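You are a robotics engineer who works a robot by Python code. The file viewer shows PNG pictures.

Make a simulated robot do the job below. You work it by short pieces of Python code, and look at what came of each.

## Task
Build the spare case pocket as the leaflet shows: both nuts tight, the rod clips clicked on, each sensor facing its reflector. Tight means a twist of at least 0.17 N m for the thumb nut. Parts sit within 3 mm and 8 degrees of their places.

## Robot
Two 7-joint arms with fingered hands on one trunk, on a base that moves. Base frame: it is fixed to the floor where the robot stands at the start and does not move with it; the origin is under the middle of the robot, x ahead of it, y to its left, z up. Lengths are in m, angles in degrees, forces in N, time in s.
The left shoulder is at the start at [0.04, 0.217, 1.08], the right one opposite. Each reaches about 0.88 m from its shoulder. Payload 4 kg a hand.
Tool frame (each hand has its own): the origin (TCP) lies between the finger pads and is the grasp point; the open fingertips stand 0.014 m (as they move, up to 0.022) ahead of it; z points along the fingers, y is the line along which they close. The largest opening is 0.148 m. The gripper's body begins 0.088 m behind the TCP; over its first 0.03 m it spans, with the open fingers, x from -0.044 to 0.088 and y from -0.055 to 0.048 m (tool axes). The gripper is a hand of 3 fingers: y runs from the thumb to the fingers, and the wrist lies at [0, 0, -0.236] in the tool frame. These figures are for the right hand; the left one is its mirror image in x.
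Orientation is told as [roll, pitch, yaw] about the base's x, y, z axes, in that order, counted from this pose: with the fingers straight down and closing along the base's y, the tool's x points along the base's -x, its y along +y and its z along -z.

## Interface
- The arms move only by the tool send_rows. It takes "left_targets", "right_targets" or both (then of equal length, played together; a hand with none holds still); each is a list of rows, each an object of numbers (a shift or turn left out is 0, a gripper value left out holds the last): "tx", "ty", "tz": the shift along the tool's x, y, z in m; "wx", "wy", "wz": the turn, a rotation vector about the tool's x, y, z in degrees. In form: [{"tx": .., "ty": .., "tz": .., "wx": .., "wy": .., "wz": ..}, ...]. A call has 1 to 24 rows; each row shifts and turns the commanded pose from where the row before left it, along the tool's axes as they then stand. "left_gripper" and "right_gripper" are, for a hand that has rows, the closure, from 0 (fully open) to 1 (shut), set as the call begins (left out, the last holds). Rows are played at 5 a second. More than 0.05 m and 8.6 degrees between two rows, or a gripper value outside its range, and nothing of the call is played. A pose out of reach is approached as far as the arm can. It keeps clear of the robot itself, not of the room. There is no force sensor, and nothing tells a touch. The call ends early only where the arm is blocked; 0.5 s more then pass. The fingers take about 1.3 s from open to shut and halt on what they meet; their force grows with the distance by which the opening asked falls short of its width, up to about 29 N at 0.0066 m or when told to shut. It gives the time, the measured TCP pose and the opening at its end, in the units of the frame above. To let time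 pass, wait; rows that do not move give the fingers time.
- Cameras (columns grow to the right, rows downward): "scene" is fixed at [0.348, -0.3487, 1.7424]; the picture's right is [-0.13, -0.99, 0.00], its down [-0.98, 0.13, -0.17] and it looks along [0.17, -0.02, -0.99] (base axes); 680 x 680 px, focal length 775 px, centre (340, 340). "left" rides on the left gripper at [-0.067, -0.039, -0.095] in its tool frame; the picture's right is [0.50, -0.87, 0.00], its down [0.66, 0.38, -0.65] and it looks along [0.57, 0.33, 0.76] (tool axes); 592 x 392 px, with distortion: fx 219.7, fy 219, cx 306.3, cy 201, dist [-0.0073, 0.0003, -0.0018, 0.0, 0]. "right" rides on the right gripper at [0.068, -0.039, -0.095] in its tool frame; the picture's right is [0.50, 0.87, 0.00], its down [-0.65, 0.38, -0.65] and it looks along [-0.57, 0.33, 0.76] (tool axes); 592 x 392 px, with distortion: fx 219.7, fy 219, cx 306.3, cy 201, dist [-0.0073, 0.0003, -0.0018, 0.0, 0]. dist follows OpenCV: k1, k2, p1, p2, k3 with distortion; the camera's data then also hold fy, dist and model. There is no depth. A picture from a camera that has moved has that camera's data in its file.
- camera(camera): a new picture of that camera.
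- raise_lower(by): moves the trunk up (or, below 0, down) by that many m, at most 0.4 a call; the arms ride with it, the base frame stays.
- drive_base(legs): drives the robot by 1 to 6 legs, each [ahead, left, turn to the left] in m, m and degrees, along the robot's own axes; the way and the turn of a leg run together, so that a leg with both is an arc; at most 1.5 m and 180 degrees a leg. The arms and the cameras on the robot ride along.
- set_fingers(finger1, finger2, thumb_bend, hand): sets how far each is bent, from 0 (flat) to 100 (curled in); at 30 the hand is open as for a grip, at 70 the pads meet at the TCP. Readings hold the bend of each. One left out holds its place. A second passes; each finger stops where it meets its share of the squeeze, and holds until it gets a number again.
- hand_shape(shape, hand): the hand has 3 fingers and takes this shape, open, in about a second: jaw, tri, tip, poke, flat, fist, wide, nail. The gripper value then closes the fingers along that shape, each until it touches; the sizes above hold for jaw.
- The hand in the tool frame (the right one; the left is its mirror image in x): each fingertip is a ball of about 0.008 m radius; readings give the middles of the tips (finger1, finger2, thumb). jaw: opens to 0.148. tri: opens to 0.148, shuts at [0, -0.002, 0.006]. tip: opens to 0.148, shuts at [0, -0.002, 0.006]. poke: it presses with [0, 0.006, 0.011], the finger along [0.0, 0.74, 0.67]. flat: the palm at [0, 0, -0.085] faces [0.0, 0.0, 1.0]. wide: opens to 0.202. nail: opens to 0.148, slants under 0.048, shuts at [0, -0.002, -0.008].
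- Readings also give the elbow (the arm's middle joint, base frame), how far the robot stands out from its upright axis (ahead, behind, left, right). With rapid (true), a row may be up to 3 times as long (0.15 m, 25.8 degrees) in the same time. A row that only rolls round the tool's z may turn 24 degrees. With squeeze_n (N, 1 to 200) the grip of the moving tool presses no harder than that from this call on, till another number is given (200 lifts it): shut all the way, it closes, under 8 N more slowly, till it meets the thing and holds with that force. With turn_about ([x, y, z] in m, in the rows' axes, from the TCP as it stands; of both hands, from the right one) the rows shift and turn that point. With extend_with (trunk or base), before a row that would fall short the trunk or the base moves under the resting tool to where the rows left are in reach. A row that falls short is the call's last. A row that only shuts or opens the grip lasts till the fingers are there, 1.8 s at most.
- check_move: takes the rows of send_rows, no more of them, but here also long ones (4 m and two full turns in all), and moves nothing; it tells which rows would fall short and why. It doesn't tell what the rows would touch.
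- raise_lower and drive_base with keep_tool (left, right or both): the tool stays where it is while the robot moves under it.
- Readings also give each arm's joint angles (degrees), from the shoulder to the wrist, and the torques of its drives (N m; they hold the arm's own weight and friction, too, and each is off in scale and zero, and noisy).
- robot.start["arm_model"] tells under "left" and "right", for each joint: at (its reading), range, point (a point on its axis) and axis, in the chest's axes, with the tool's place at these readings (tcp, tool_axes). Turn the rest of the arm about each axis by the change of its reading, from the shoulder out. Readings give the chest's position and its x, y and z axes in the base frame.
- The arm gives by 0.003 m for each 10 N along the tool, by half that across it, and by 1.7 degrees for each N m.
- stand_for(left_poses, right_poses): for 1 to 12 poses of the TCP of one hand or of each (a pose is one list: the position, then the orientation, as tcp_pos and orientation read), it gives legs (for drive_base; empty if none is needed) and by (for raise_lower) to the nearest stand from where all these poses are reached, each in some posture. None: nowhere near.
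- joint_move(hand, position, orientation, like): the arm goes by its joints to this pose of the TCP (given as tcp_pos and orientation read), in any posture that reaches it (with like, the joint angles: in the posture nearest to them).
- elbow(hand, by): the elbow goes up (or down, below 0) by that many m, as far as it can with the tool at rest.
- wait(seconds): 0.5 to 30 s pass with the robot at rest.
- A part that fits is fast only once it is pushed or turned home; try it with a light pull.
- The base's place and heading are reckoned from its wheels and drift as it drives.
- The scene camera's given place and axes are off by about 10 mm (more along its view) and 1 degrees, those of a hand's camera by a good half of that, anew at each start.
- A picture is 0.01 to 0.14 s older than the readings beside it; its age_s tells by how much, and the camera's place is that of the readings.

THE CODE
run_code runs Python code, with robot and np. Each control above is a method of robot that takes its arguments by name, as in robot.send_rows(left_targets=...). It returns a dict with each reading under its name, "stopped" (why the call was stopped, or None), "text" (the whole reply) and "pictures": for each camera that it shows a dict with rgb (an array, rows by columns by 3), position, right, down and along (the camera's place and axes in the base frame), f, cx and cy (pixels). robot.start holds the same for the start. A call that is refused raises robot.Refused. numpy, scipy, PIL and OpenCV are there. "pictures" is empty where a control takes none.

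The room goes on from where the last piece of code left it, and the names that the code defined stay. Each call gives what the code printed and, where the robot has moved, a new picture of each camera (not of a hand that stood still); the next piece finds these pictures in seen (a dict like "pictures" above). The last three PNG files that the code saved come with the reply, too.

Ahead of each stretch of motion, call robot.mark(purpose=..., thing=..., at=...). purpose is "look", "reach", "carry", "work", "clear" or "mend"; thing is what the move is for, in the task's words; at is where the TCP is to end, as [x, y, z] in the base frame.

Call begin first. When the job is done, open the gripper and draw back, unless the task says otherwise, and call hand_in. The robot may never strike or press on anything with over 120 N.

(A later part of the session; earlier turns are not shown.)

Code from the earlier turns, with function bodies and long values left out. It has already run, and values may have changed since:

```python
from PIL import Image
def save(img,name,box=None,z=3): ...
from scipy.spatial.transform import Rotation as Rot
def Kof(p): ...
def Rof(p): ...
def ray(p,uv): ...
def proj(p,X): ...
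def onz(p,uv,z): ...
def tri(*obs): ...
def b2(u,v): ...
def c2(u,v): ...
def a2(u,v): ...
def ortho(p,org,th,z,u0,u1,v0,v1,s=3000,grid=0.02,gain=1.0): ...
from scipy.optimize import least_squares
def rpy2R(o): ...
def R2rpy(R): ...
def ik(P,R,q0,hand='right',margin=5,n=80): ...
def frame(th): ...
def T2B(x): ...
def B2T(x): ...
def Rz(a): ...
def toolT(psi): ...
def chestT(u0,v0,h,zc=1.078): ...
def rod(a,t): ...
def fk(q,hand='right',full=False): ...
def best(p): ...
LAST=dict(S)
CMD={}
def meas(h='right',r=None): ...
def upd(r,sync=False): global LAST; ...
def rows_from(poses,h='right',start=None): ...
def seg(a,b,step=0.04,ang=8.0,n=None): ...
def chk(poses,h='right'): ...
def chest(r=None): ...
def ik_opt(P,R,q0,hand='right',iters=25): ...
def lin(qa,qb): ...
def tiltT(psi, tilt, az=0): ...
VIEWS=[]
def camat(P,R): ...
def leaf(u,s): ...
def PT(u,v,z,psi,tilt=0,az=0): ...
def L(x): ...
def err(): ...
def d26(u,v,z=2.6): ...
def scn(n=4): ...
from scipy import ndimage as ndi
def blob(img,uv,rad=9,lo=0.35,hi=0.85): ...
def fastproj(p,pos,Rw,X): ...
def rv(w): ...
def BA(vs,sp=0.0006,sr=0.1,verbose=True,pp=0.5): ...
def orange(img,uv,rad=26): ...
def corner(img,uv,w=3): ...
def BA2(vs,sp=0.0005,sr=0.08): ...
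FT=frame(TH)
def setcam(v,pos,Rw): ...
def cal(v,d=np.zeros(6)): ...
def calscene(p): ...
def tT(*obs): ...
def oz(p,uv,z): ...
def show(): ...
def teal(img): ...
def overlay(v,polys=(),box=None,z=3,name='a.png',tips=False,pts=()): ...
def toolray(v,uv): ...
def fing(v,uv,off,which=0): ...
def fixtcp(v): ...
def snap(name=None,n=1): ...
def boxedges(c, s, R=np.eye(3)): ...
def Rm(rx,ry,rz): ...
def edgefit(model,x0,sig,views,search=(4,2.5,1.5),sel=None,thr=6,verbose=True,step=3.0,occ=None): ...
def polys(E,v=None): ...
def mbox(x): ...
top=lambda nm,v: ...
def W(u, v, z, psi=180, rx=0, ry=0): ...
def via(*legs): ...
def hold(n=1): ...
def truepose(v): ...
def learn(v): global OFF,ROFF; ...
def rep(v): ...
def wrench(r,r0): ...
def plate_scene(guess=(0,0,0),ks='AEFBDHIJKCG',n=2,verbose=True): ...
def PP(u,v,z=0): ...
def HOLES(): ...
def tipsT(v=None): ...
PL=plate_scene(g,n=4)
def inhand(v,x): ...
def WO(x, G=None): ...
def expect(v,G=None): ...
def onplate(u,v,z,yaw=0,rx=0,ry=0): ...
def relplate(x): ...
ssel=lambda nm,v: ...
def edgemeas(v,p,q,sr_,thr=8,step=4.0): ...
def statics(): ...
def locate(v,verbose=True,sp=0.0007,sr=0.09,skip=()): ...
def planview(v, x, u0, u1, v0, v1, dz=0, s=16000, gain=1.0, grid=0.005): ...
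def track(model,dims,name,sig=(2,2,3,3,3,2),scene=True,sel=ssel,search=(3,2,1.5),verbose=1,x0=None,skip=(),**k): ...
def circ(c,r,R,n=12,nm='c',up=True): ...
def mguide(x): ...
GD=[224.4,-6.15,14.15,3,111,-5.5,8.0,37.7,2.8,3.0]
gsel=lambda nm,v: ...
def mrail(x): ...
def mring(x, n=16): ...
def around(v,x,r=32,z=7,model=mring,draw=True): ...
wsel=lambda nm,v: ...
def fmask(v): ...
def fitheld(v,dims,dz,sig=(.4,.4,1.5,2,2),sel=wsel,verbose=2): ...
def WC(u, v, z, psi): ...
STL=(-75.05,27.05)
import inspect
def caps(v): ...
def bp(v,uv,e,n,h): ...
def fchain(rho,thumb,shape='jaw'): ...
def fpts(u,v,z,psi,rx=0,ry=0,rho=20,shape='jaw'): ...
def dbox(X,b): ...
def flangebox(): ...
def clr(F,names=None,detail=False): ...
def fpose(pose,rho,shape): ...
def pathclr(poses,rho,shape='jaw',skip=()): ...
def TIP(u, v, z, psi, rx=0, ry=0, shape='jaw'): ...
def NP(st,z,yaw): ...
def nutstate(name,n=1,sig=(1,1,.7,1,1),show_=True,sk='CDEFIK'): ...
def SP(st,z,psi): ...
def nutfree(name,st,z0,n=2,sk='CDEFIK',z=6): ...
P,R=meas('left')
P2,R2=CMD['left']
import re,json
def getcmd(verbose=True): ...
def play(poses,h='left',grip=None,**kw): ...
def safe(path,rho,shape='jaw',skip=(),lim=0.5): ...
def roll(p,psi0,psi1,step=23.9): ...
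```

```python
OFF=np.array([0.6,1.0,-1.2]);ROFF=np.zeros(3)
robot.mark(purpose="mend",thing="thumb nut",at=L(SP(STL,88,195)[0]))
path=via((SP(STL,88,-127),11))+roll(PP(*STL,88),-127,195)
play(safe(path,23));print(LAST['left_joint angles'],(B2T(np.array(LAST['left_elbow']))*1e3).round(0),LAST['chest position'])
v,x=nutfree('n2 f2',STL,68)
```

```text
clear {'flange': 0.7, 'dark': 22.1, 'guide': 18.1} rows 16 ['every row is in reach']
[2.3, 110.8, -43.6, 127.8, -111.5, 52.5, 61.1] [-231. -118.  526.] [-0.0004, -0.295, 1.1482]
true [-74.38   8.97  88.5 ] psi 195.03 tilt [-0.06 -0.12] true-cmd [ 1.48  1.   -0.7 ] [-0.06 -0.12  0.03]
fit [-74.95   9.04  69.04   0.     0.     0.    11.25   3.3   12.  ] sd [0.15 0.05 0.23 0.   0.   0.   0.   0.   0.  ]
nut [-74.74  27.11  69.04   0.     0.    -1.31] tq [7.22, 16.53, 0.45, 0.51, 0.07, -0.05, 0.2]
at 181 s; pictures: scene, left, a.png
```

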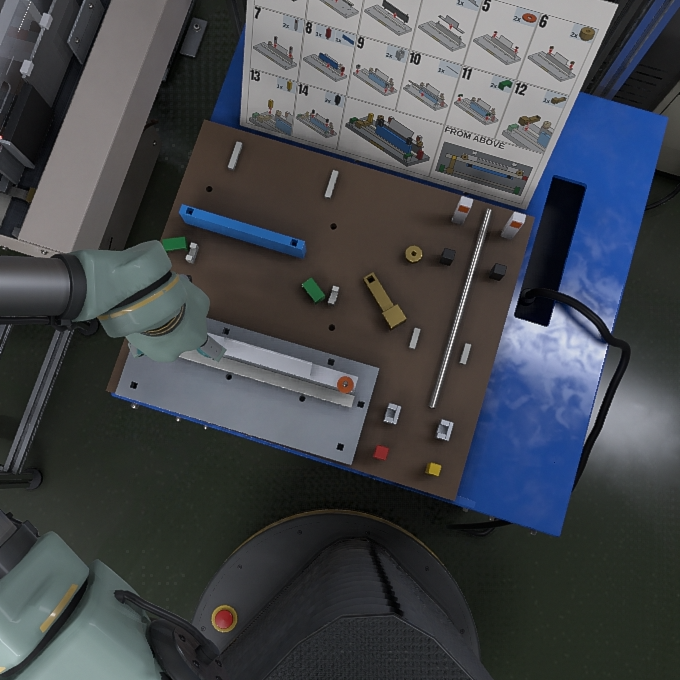

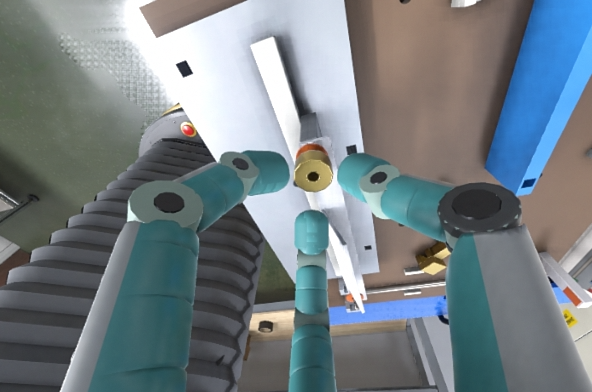

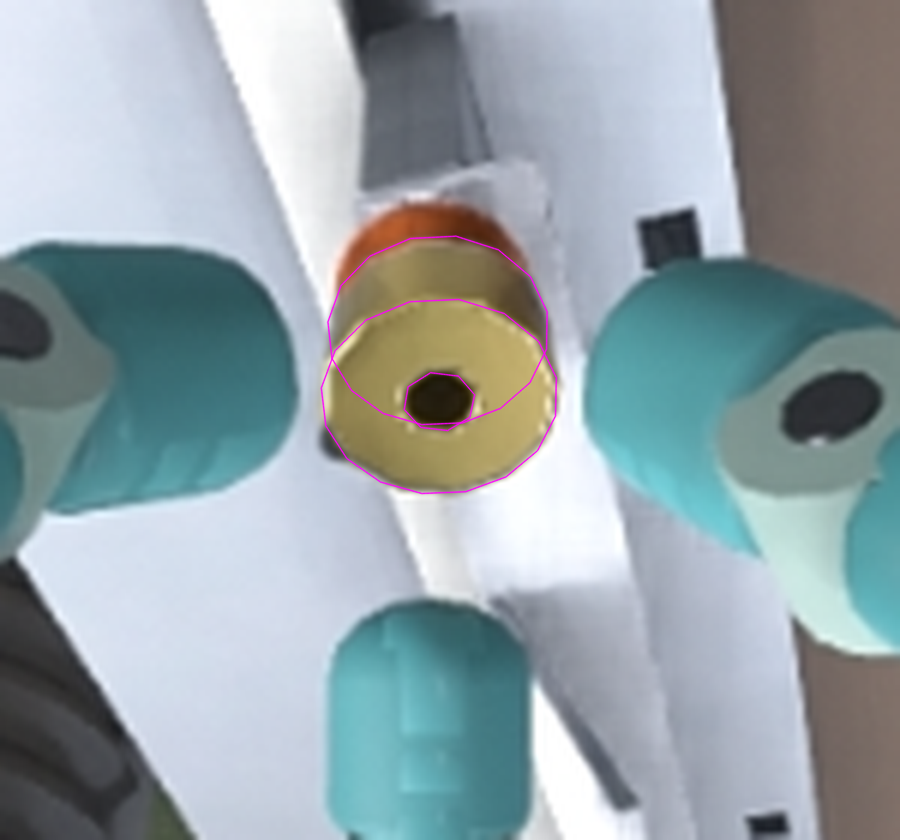

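```python
learn(v);ROFF=np.zeros(3);STL=(-74.9,27.1)
robot.mark(purpose="work",thing="thumb nut",at=L(SP(STL,69,2)[0]))
play(safe(via((SP(STL,69.5,193),10)),23))
v,x=nutfree('n2 g2',STL,68.3);REF=[(v,x)]
play(hold(1),grip=1.0,squeeze_n=12);show();print(LAST['left_joint torques'])
play(safe(roll(PP(*STL,69.5),193,2),17));show();print(LAST['left_joint angles'],LAST['left_joint torques'])
v,x=nutfree('n2 s2',STL,68)
```

```text
clear {'flange': 9.5, 'dark': 11.8, 'guide': 8.0} rows 2 ['every row is in reach']
true [-75.94   8.75  69.22] psi 193.26 tilt [-0.27 -0.11] true-cmd [ 0.66  0.72 -0.99] [-0.27 -0.11  0.26]
fit [-74.38   8.92  68.18   0.     0.     0.    11.25   3.3   12.  ] sd [0.16 0.05 0.21 0.   0.   0.   0.   0.   0.  ]
nut [-74.17  26.98  68.18   0.     0.    -1.31] tq [6.23, 16.59, 0.05, 0.76, 0.04, -0.18, 0.15]
shape jaw w 0.0189 bend [66.0, 66.0, 65.0] tips [[-13.5, 9.2, 4.9], [14.0, 8.6, 5.1], [-0.1, -16.8, 4.8]]
[7.05, 17.84, -0.23, 1.14, 0.06, -0.13, 0.14]
clear {'flange': 1.9, 'dark': 11.8, 'guide': 8.0} rows 8 ['every row is in reach']
shape jaw w 0.0184 bend [66.0, 66.0, 65.0] tips [[-13.3, 7.9, 4.6], [13.6, 7.6, 4.8], [-0.5, -17.3, 5.2]]
[-36.4, 131.1, -34.9, 126.7, -119.3, 11.6, -93.6] [9.8, 12.31, -3.81, 0.23, 0.14, 0.19, 0.09]
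true [-75.37   8.58  68.97] psi 1.86 tilt [0.1 0. ] true-cmd [ 1.24  0.55 -1.24] [ 0.1   0.   -0.14]
fit [-76.62   7.92  67.7    0.     0.     0.    11.25   3.3   12.  ] sd [0.19 0.08 0.26 0.   0.   0.   0.   0.   0.  ]
nut [-76.43  26.03  67.7    0.     0.    -1.31] tq [9.8, 12.31, -3.81, 0.23, 0.14, 0.19, 0.09]
at 186 s; pictures: scene, left, a.png
```

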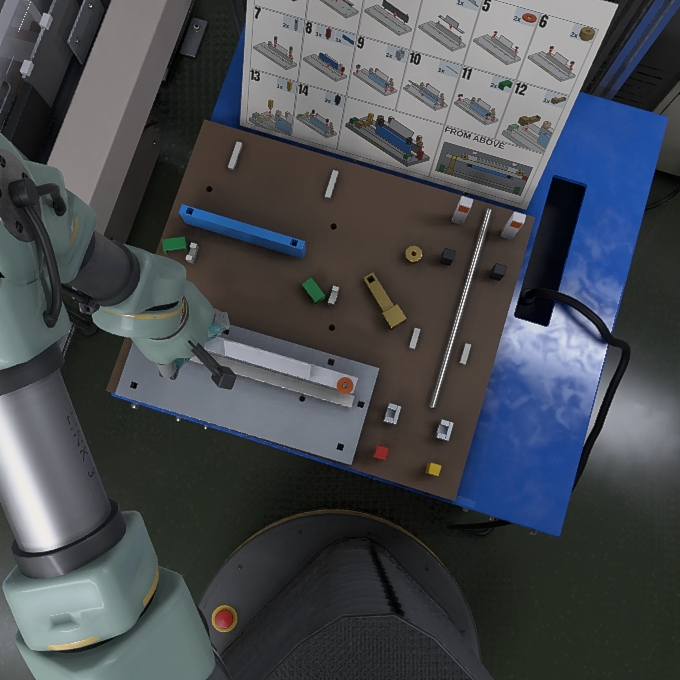

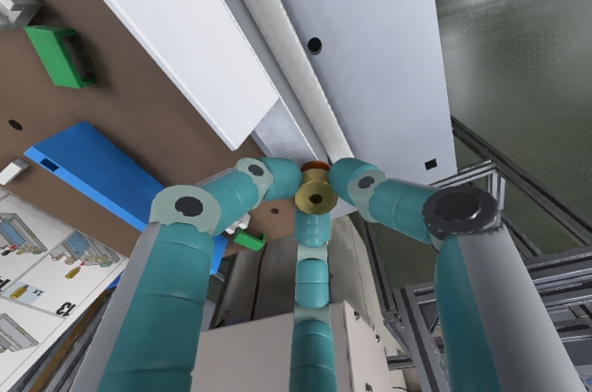

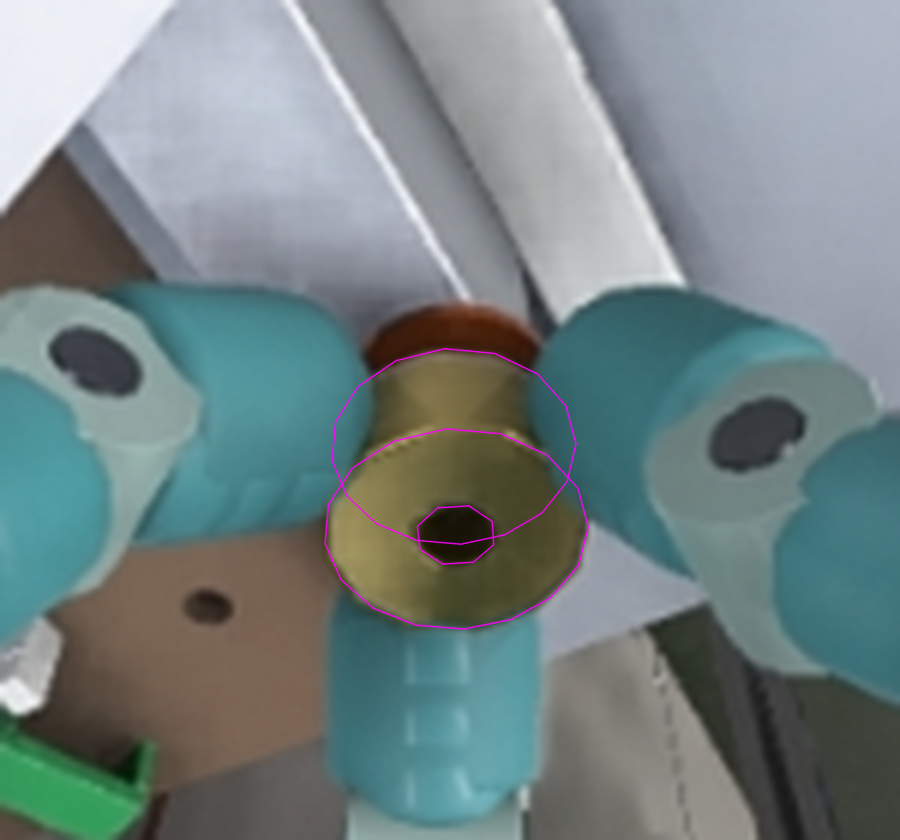

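```python
print(PL,plate_scene(PL,n=4))
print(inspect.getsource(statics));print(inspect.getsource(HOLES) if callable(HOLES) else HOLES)
print(LAST['text'])
```

```text
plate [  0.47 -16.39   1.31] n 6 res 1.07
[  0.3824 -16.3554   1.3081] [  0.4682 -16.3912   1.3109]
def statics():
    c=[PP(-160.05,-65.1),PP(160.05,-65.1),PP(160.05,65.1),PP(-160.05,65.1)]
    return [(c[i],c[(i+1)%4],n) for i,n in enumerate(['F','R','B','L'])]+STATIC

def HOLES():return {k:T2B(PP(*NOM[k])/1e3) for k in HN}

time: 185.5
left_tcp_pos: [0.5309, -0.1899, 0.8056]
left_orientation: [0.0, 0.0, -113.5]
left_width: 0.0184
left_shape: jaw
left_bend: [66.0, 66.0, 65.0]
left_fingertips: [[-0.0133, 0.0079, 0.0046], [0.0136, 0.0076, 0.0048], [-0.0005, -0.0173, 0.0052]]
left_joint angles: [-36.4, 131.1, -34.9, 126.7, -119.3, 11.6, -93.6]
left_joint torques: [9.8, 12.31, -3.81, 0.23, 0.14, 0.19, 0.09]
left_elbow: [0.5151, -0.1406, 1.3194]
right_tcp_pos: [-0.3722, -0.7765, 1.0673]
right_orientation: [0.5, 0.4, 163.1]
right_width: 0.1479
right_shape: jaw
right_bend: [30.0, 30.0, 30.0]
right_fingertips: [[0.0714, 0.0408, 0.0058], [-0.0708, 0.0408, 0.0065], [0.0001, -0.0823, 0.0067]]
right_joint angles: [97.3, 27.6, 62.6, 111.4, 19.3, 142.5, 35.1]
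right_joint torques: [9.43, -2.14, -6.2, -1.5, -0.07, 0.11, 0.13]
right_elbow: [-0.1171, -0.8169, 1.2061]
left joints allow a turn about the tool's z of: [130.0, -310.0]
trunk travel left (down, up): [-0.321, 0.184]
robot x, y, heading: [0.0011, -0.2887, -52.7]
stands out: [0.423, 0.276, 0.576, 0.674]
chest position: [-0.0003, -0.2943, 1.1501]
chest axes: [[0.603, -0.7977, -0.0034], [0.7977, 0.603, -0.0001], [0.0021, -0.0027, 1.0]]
at 186 s; pictures: none, as the robot has not moved
```

```python
play(via((SP(STL,70,2),6))+via((SP(STL,70,2),6))[:0],grip=0.80,squeeze_n=200) if False else None
play(hold(1),grip=0.80,squeeze_n=200);show()
path=via((SP(STL,75,5),8))+roll(PP(*STL,75),5,190);play(safe(path,23))
print(LAST['left_joint angles'],LAST['left_elbow'])
upd(robot.elbow(hand='left',by=-0.2));print(LAST['left_joint angles'],LAST['left_elbow'],LAST['text'].split('\n')[9:11])
play(safe(via((SP(STL,69.5,193),10)),23))
v,x=nutfree('n2 g3',STL,67.8);REF.append((v,x))
a=[overlay(v_,box=(260,130,370,230),z=8,name=None) for v_,_ in REF];Image.fromarray(np.hstack(a)).save('a.png')
```

```text
shape jaw w 0.031 bend [63.0, 62.0, 62.0] tips [[-18.5, 11.4, 5.0], [19.2, 10.6, 5.6], [0.3, -21.9, 5.2]]
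clear {'flange': 2.0, 'dark': 15.4, 'guide': 10.8} rows 9 ['every row is in reach']
[1.1, 108.6, -43.7, 126.8, -114.4, 52.9, 57.4] [0.4891, 0.007, 1.2483]
[125.8, 109.3, -137.0, 126.9, -139.8, 105.0, 27.3] [0.4341, 0.0734, 1.074] ['left_elbow: [0.4341, 0.0734, 1.074]', 'left hand out of reach, approached as far as the arm can: row 1']
clear {'flange': 9.5, 'dark': 11.8, 'guide': 8.0} rows 1 ['every row is in reach']
true [-76.     9.06  69.88] psi 193.01 tilt [-0.1   0.21] true-cmd [ 0.6   1.03 -0.32] [-0.1   0.21  0.01]
fit [-74.72   8.89  68.05   0.     0.     0.    11.25   3.3   12.  ] sd [0.16 0.05 0.21 0.   0.   0.   0.   0.   0.  ]
nut [-74.5   26.96  68.05   0.     0.    -1.31] tq [4.56, -14.85, 1.92, 2.0, 0.11, -0.15, 0.15]
at 194 s; pictures: scene, left, a.png
```

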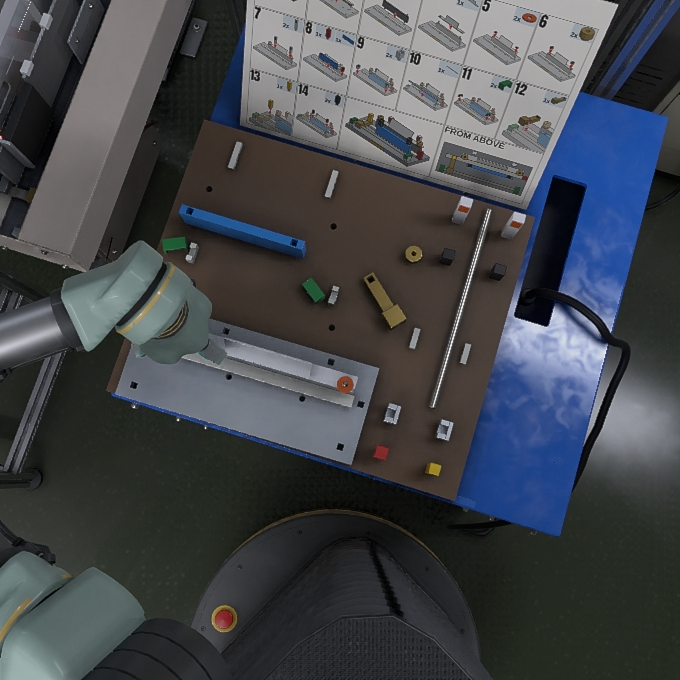

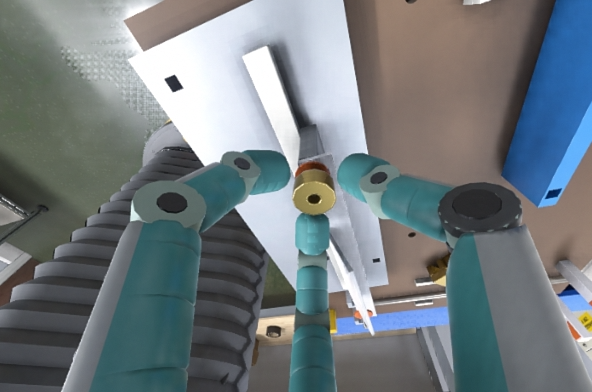

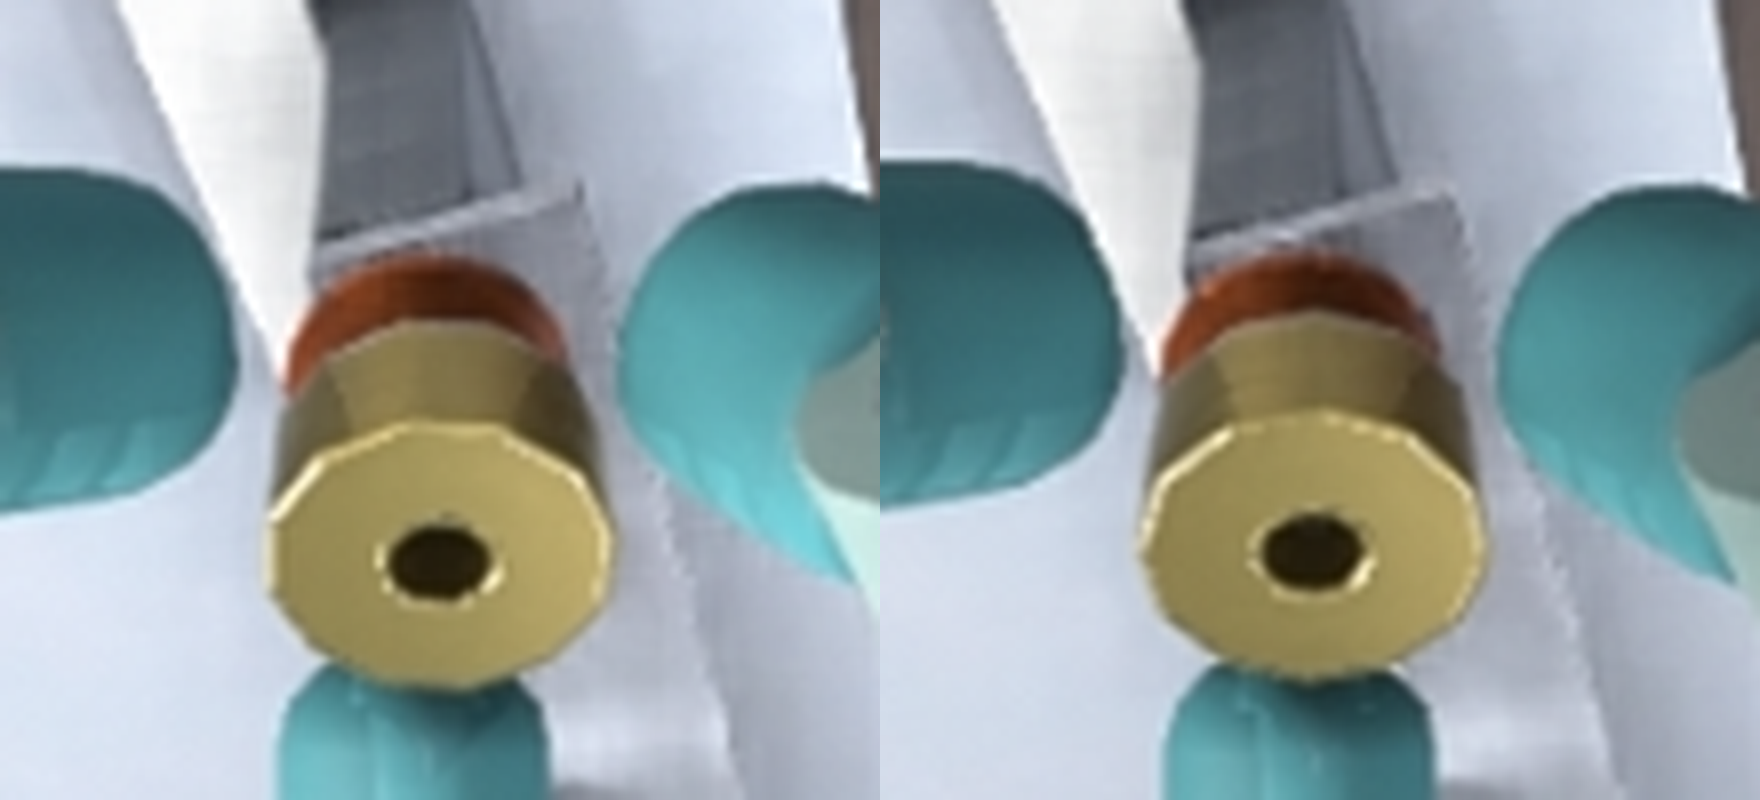

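```python
c=getcmd();print(((c[0]-CMD['left'][0])@FT*1e3).round(2),np.degrees(Rot.from_matrix(c[1]@CMD['left'][1].T).as_rotvec()).round(2))
OFF=np.array([0.7,0.9,-0.8]);STL=(-75.0,27.0)
play(hold(1),grip=1.0,squeeze_n=12);print(LAST['left_joint torques'])
path=via((SP(STL,69,190),5))+roll(PP(*STL,69),190,3)
play(safe(path,17));show();print(LAST['left_joint angles'],LAST['left_joint torques'],LAST['left_elbow'])
v,x=nutfree('n2 s3',STL,67.3)
```

```text
14 cmd-meas [1.12 0.32 0.35] [ 0.25 -0.09  0.19] rms 0.89
[ 0.2  -0.44  0.41] [ 0.05 -0.03  0.1 ]
[3.96, -14.5, 2.72, 2.22, -0.32, -0.03, 0.16]
clear {'flange': 1.6, 'dark': 11.3, 'guide': 7.5} rows 9 ['every row is in reach']
shape jaw w 0.0175 bend [66.0, 66.0, 65.0] tips [[-14.1, 6.1, 6.3], [13.6, 8.0, 6.1], [-0.2, -18.8, 6.0]]
[83.9, 101.6, -108.2, 126.8, -128.0, 82.7, -145.3] [4.29, -0.08, 2.24, 0.85, 0.21, 0.01, 0.12] [0.458, 0.0647, 1.1429]
true [-75.21   8.53  69.39] psi 3.20 tilt [ 0.04 -0.14] true-cmd [ 0.7   0.5  -0.41] [ 0.04 -0.14  0.2 ]
fit [-76.65   7.6   67.11   0.     0.     0.    11.25   3.3   12.  ] sd [0.2  0.08 0.27 0.   0.   0.   0.   0.   0.  ]
nut [-76.46  25.71  67.11   0.     0.    -1.31] tq [4.29, -0.08, 2.24, 0.85, 0.21, 0.01, 0.12]
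at 198 s; pictures: scene, left, a.png
```

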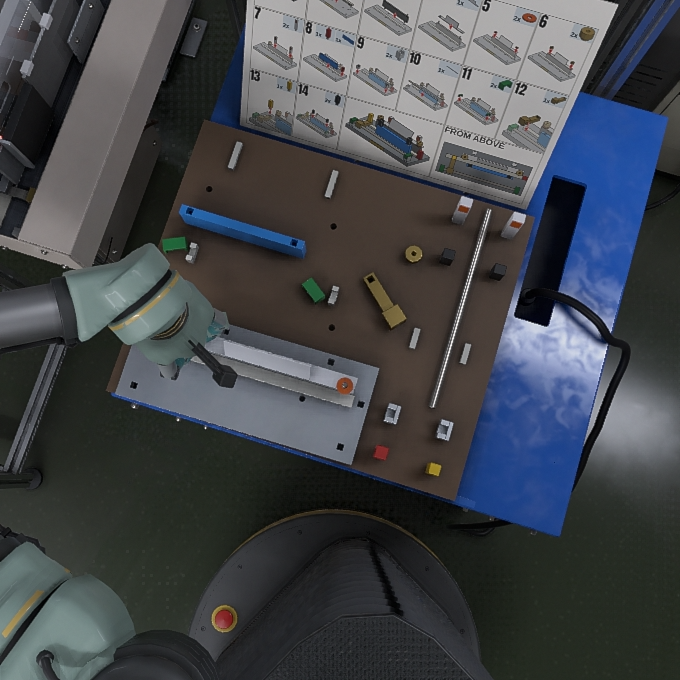

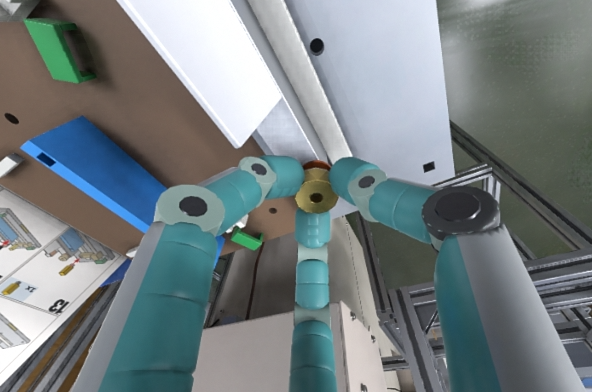

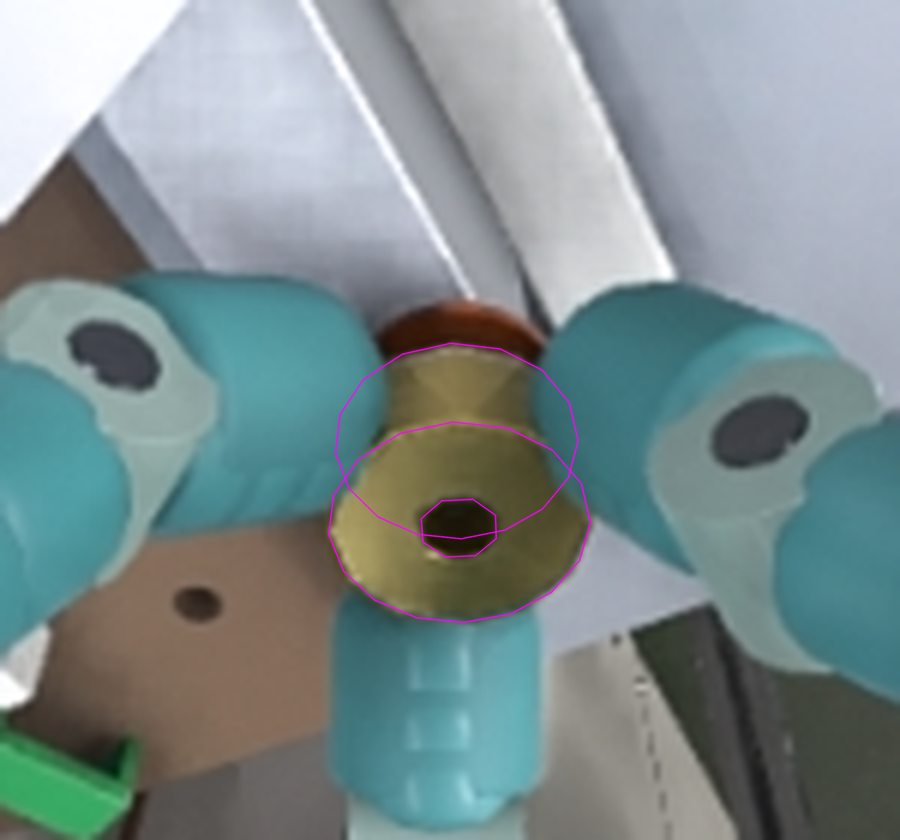

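```python
print(plate_scene(PL,n=4))
s=calscene(scn(4))
def orange(s,uv,r=14):
    x,y=int(uv[0]),int(uv[1]);a=s['rgb'][y-r:y+r,x-r:x+r].astype(float);m=np.clip((a[...,0]-a[...,2]-20)/60,0,1);m=np.maximum(m,ndi.binary_fill_holes(m>.5)*1.0*(ndi.binary_erosion(ndi.binary_fill_holes(m>.5))));c=ndi.center_of_mass(m);return np.array([x-r+c[1],y-r+c[0]])
uv=orange(s,(345,385));print(uv,relplate(np.r_[oz(s,uv,49.8),0,0,0]))
overlay(s,polys(mguide(np.r_[onplate(24.8,27.1,47.8),GD])),box=(170,300,390,430),z=7)
```

```text
plate [  0.44 -16.39   1.32] n 6 res 1.06
[  0.4405 -16.388    1.3232]
[344.2549 385.6865] [124.41  24.72  49.8    0.     0.    -1.31]
at 198 s; pictures: a.png
```

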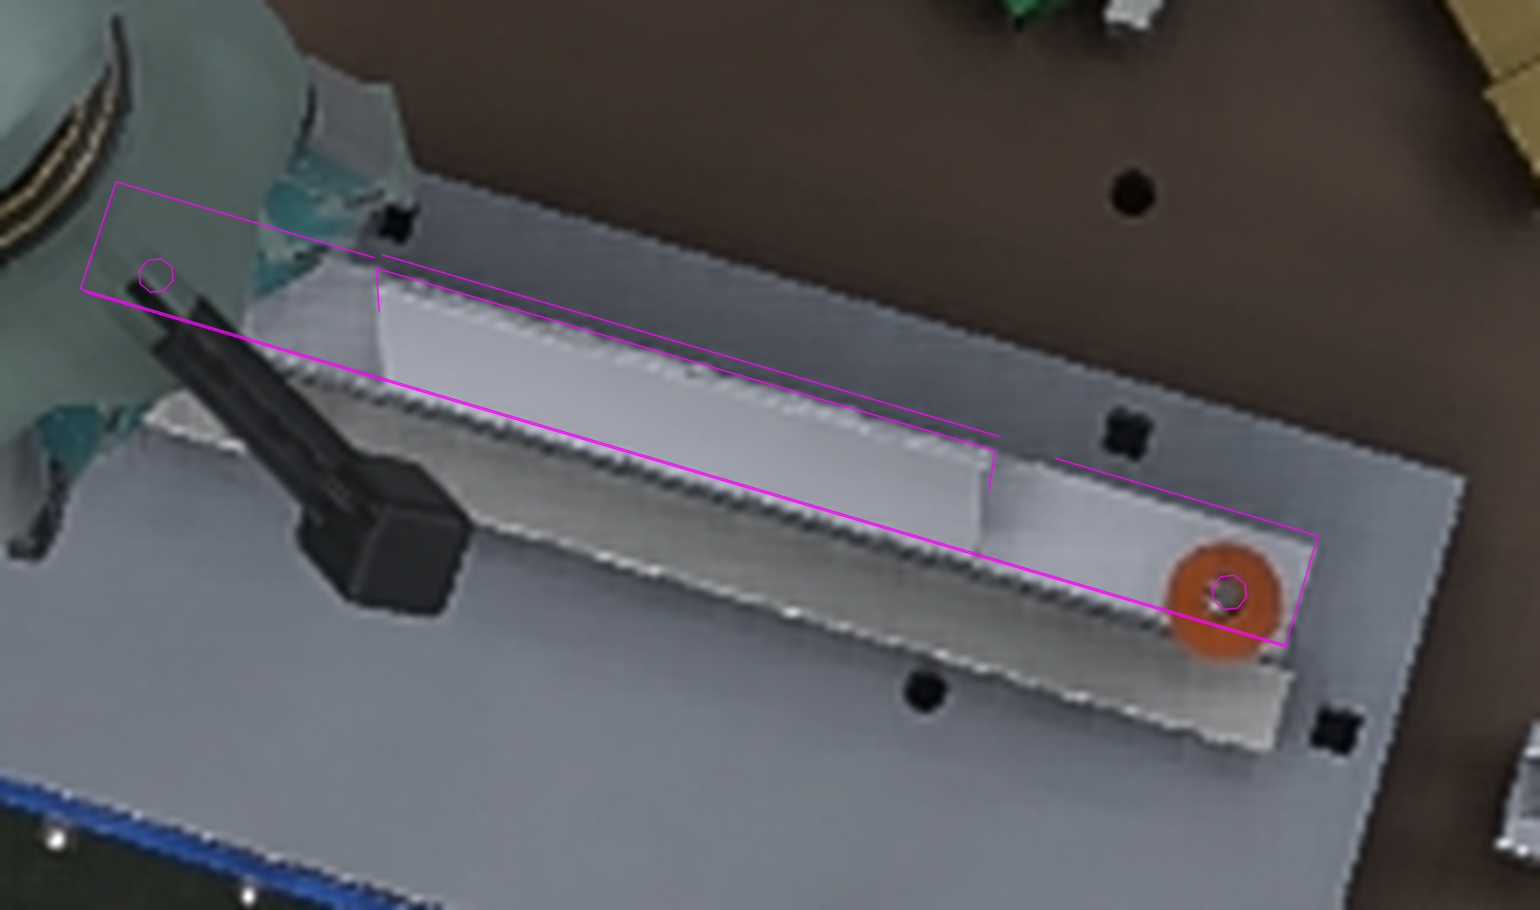

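```python
play(hold(1),grip=0.80,squeeze_n=200);show()
path=via((SP(STL,75,6),8))+roll(PP(*STL,75),6,190)+[SP(STL,68.7,193)];play(safe(path,23))
v,x=nutfree('n2 g4',STL,67.0);REF.append((v,x))
a=[overlay(v_,box=(275,135,355,225),z=8,name=None) for v_,_ in REF];Image.fromarray(np.hstack(a)).save('b.png')
play(hold(1),grip=1.0,squeeze_n=12);print(LAST['left_joint torques'])
path=via((SP(STL,68.2,190),5))+roll(PP(*STL,68.2),190,5)
play(safe(path,17));show();print(LAST['left_joint angles'],LAST['left_joint torques'],LAST['left_elbow'])
v,x=nutfree('n2 s4',STL,66.5)
```

```text
shape jaw w 0.029 bend [62.0, 62.0, 62.0] tips [[-20.4, 11.5, 6.1], [18.7, 11.4, 5.8], [0.6, -22.8, 6.1]]
clear {'flange': 2.1, 'dark': 11.0, 'guide': 7.2} rows 10 ['every row is in reach']
true [-75.61   8.66  69.12] psi 193.13 tilt [-0.13 -0.09] true-cmd [ 0.31  0.64 -0.38] [-0.13 -0.09  0.13]
fit [-74.59   8.84  67.32   0.     0.     0.    11.25   3.3   12.  ] sd [0.17 0.05 0.22 0.   0.   0.   0.   0.   0.  ]
nut [-74.38  26.9   67.32   0.     0.    -1.31] tq [4.2, -7.28, 1.61, 2.16, -0.04, -0.13, 0.28]
[4.41, -6.34, 1.75, 1.35, 0.14, -0.08, 0.18]
clear {'flange': 1.2, 'dark': 10.5, 'guide': 6.7} rows 9 ['every row is in reach']
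shape jaw w 0.0183 bend [65.0, 66.0, 65.0] tips [[-14.8, 9.3, 5.4], [14.0, 8.0, 5.6], [0.3, -17.0, 6.2]]
[80.7, 101.2, -105.9, 126.8, -127.8, 81.8, -142.5] [5.16, 0.16, 1.23, 2.21, 0.59, -0.21, 0.24] [0.4598, 0.0612, 1.1457]
true [-75.9    8.45  68.09] psi 5.13 tilt [0.06 0.21] true-cmd [ 0.01  0.42 -0.91] [0.06 0.21 0.13]
fit [-76.41   9.21  65.84   0.     0.     0.    11.25   3.3   12.  ] sd [0.18 0.08 0.23 0.   0.   0.   0.   0.   0.  ]
nut [-76.19  27.31  65.84   0.     0.    -1.31] tq [5.16, 0.16, 1.23, 2.21, 0.59, -0.21, 0.24]
at 207 s; pictures: scene, b.png, a.png
```

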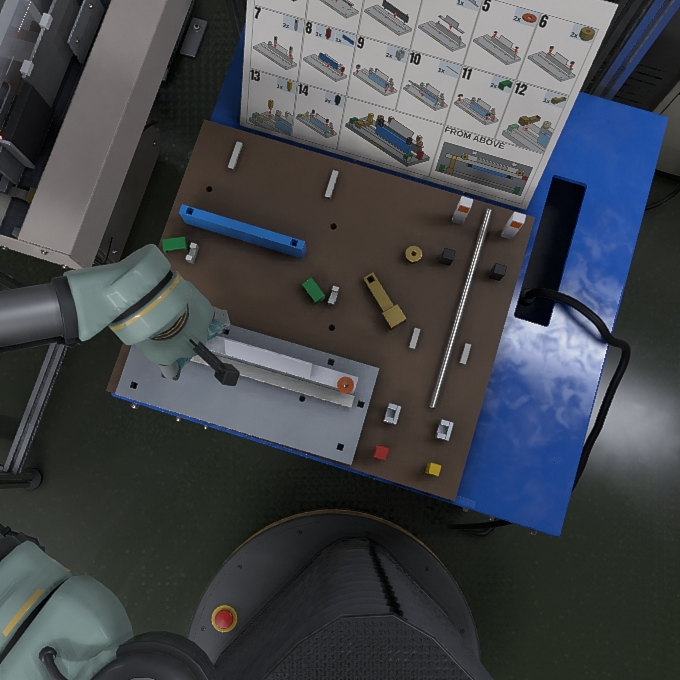

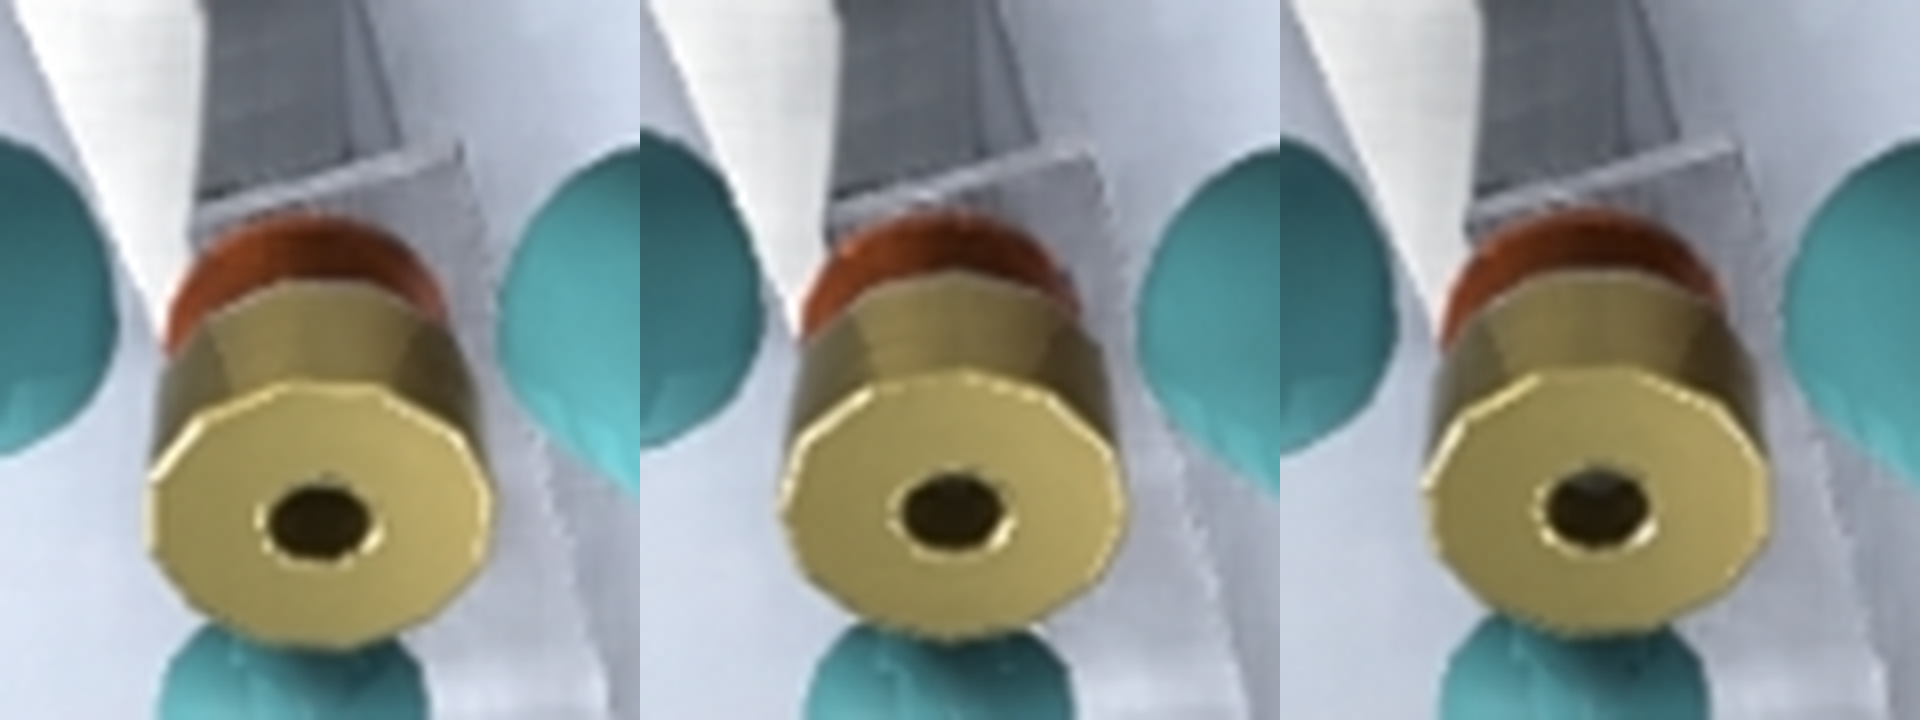

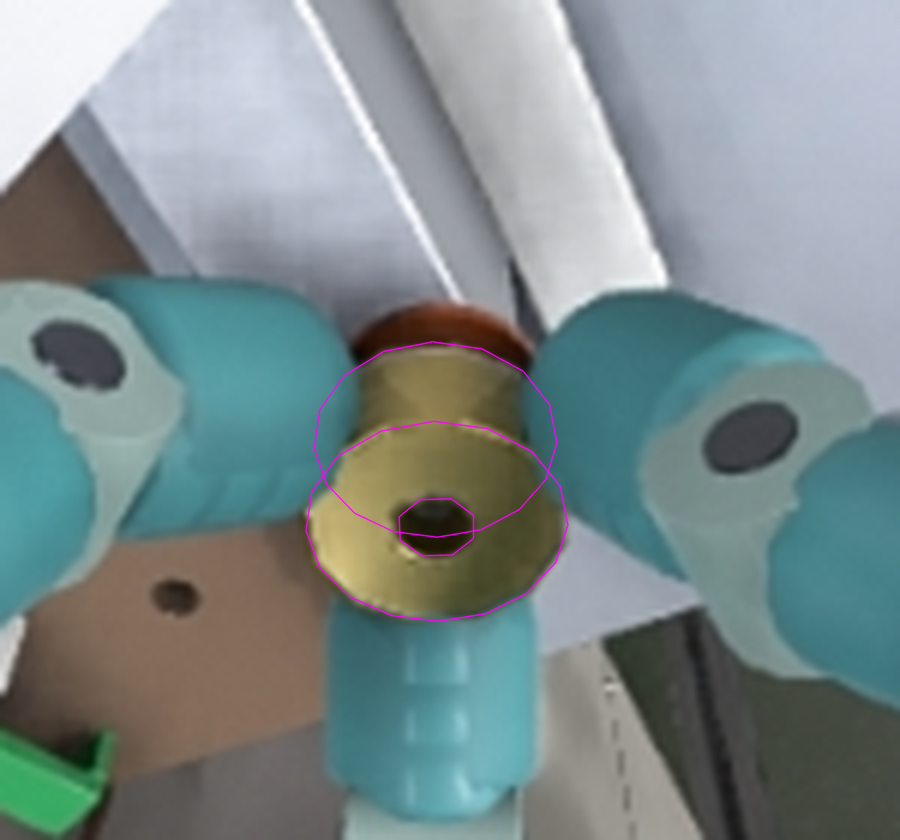

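```python
ims=[]
for v_ in VIEWS:
    c=B2T(v_['position'])*1e3;X=T2B(np.array([156.7,214.7,-9])/1e3)
    if (Rof(v_)@(X-v_['position']))[2]<0.04:continue
    uv=proj(v_,X);d=np.linalg.norm(c-[156.7,214.7,-9]);el=np.degrees(np.arcsin((c[2]+9)/d))
    if 15<uv[0]<577 and 15<uv[1]<377 and el<42 and not fmask(v_)[int(uv[1]),int(uv[0])]:
        print(v_['name'],round(d),round(el),uv.round(0))
        if v_['name'] in('pre guide','guide grip','w2 down','pre w2','pre w1','n2 s1','n2 up','n2 grip','dark grip'):
            x0,y0=int(uv[0]),int(uv[1]);r=18 if d>220 else 30;ims.append(overlay(v_,box=(x0-r,y0-r,x0+r,y0+r),z=240/r,name=None))
ims=ims[:8]+[ims[0]*0]*(8-len(ims[:8]))
Image.fromarray(np.vstack([np.hstack(ims[:4]),np.hstack(ims[4:])])).save('a.png')
s=calscene(scn(4));overlay(s,box=(500,10,620,110),z=10,name='b.png');
```

```text
b3 315 31 [495. 228.]
nail2 292 25 [526. 256.]
jaw 292 25 [523. 256.]
jaw2 292 25 [523. 256.]
push 289 21 [551. 271.]
at strip 285 19 [561. 284.]
gripped 285 19 [561. 285.]
lifted 300 26 [523. 243.]
nail pre 309 19 [547. 284.]
nail down 301 15 [572. 313.]
nail down2 300 15 [575. 317.]
nail shut 300 15 [575. 316.]
nail lift 302 16 [570. 308.]
nail lift2 307 17 [554. 286.]
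nail lift3 317 21 [525. 252.]
pre dark 311 29 [387. 276.]
pre dark2 304 26 [392. 285.]
dark grip 297 23 [396. 302.]
dark lifted 311 28 [389. 279.]
after dark 317 35 [565. 155.]
pre guide 327 25 [338. 288.]
guide grip 313 21 [347. 307.]
guide lifted 320 33 [376. 252.]
pre w2 216 29 [406. 272.]
w2 down 202 22 [419. 302.]
w2 up 215 29 [406. 268.]
w2 left 275 37 [572. 130.]
n2 over 398 29 [505. 278.]
n2 near 396 28 [510. 281.]
n2 on 392 27 [514. 284.]
n2 on2 390 27 [516. 287.]
n2 on3 390 27 [516. 287.]
n2 f1 415 24 [374. 298.]
n2 f2 401 27 [500. 249.]
n2 g2 393 25 [518. 259.]
n2 g3 392 25 [518. 259.]
n2 g4 392 25 [518. 258.]
at 207 s; pictures: a.png, b.png
```

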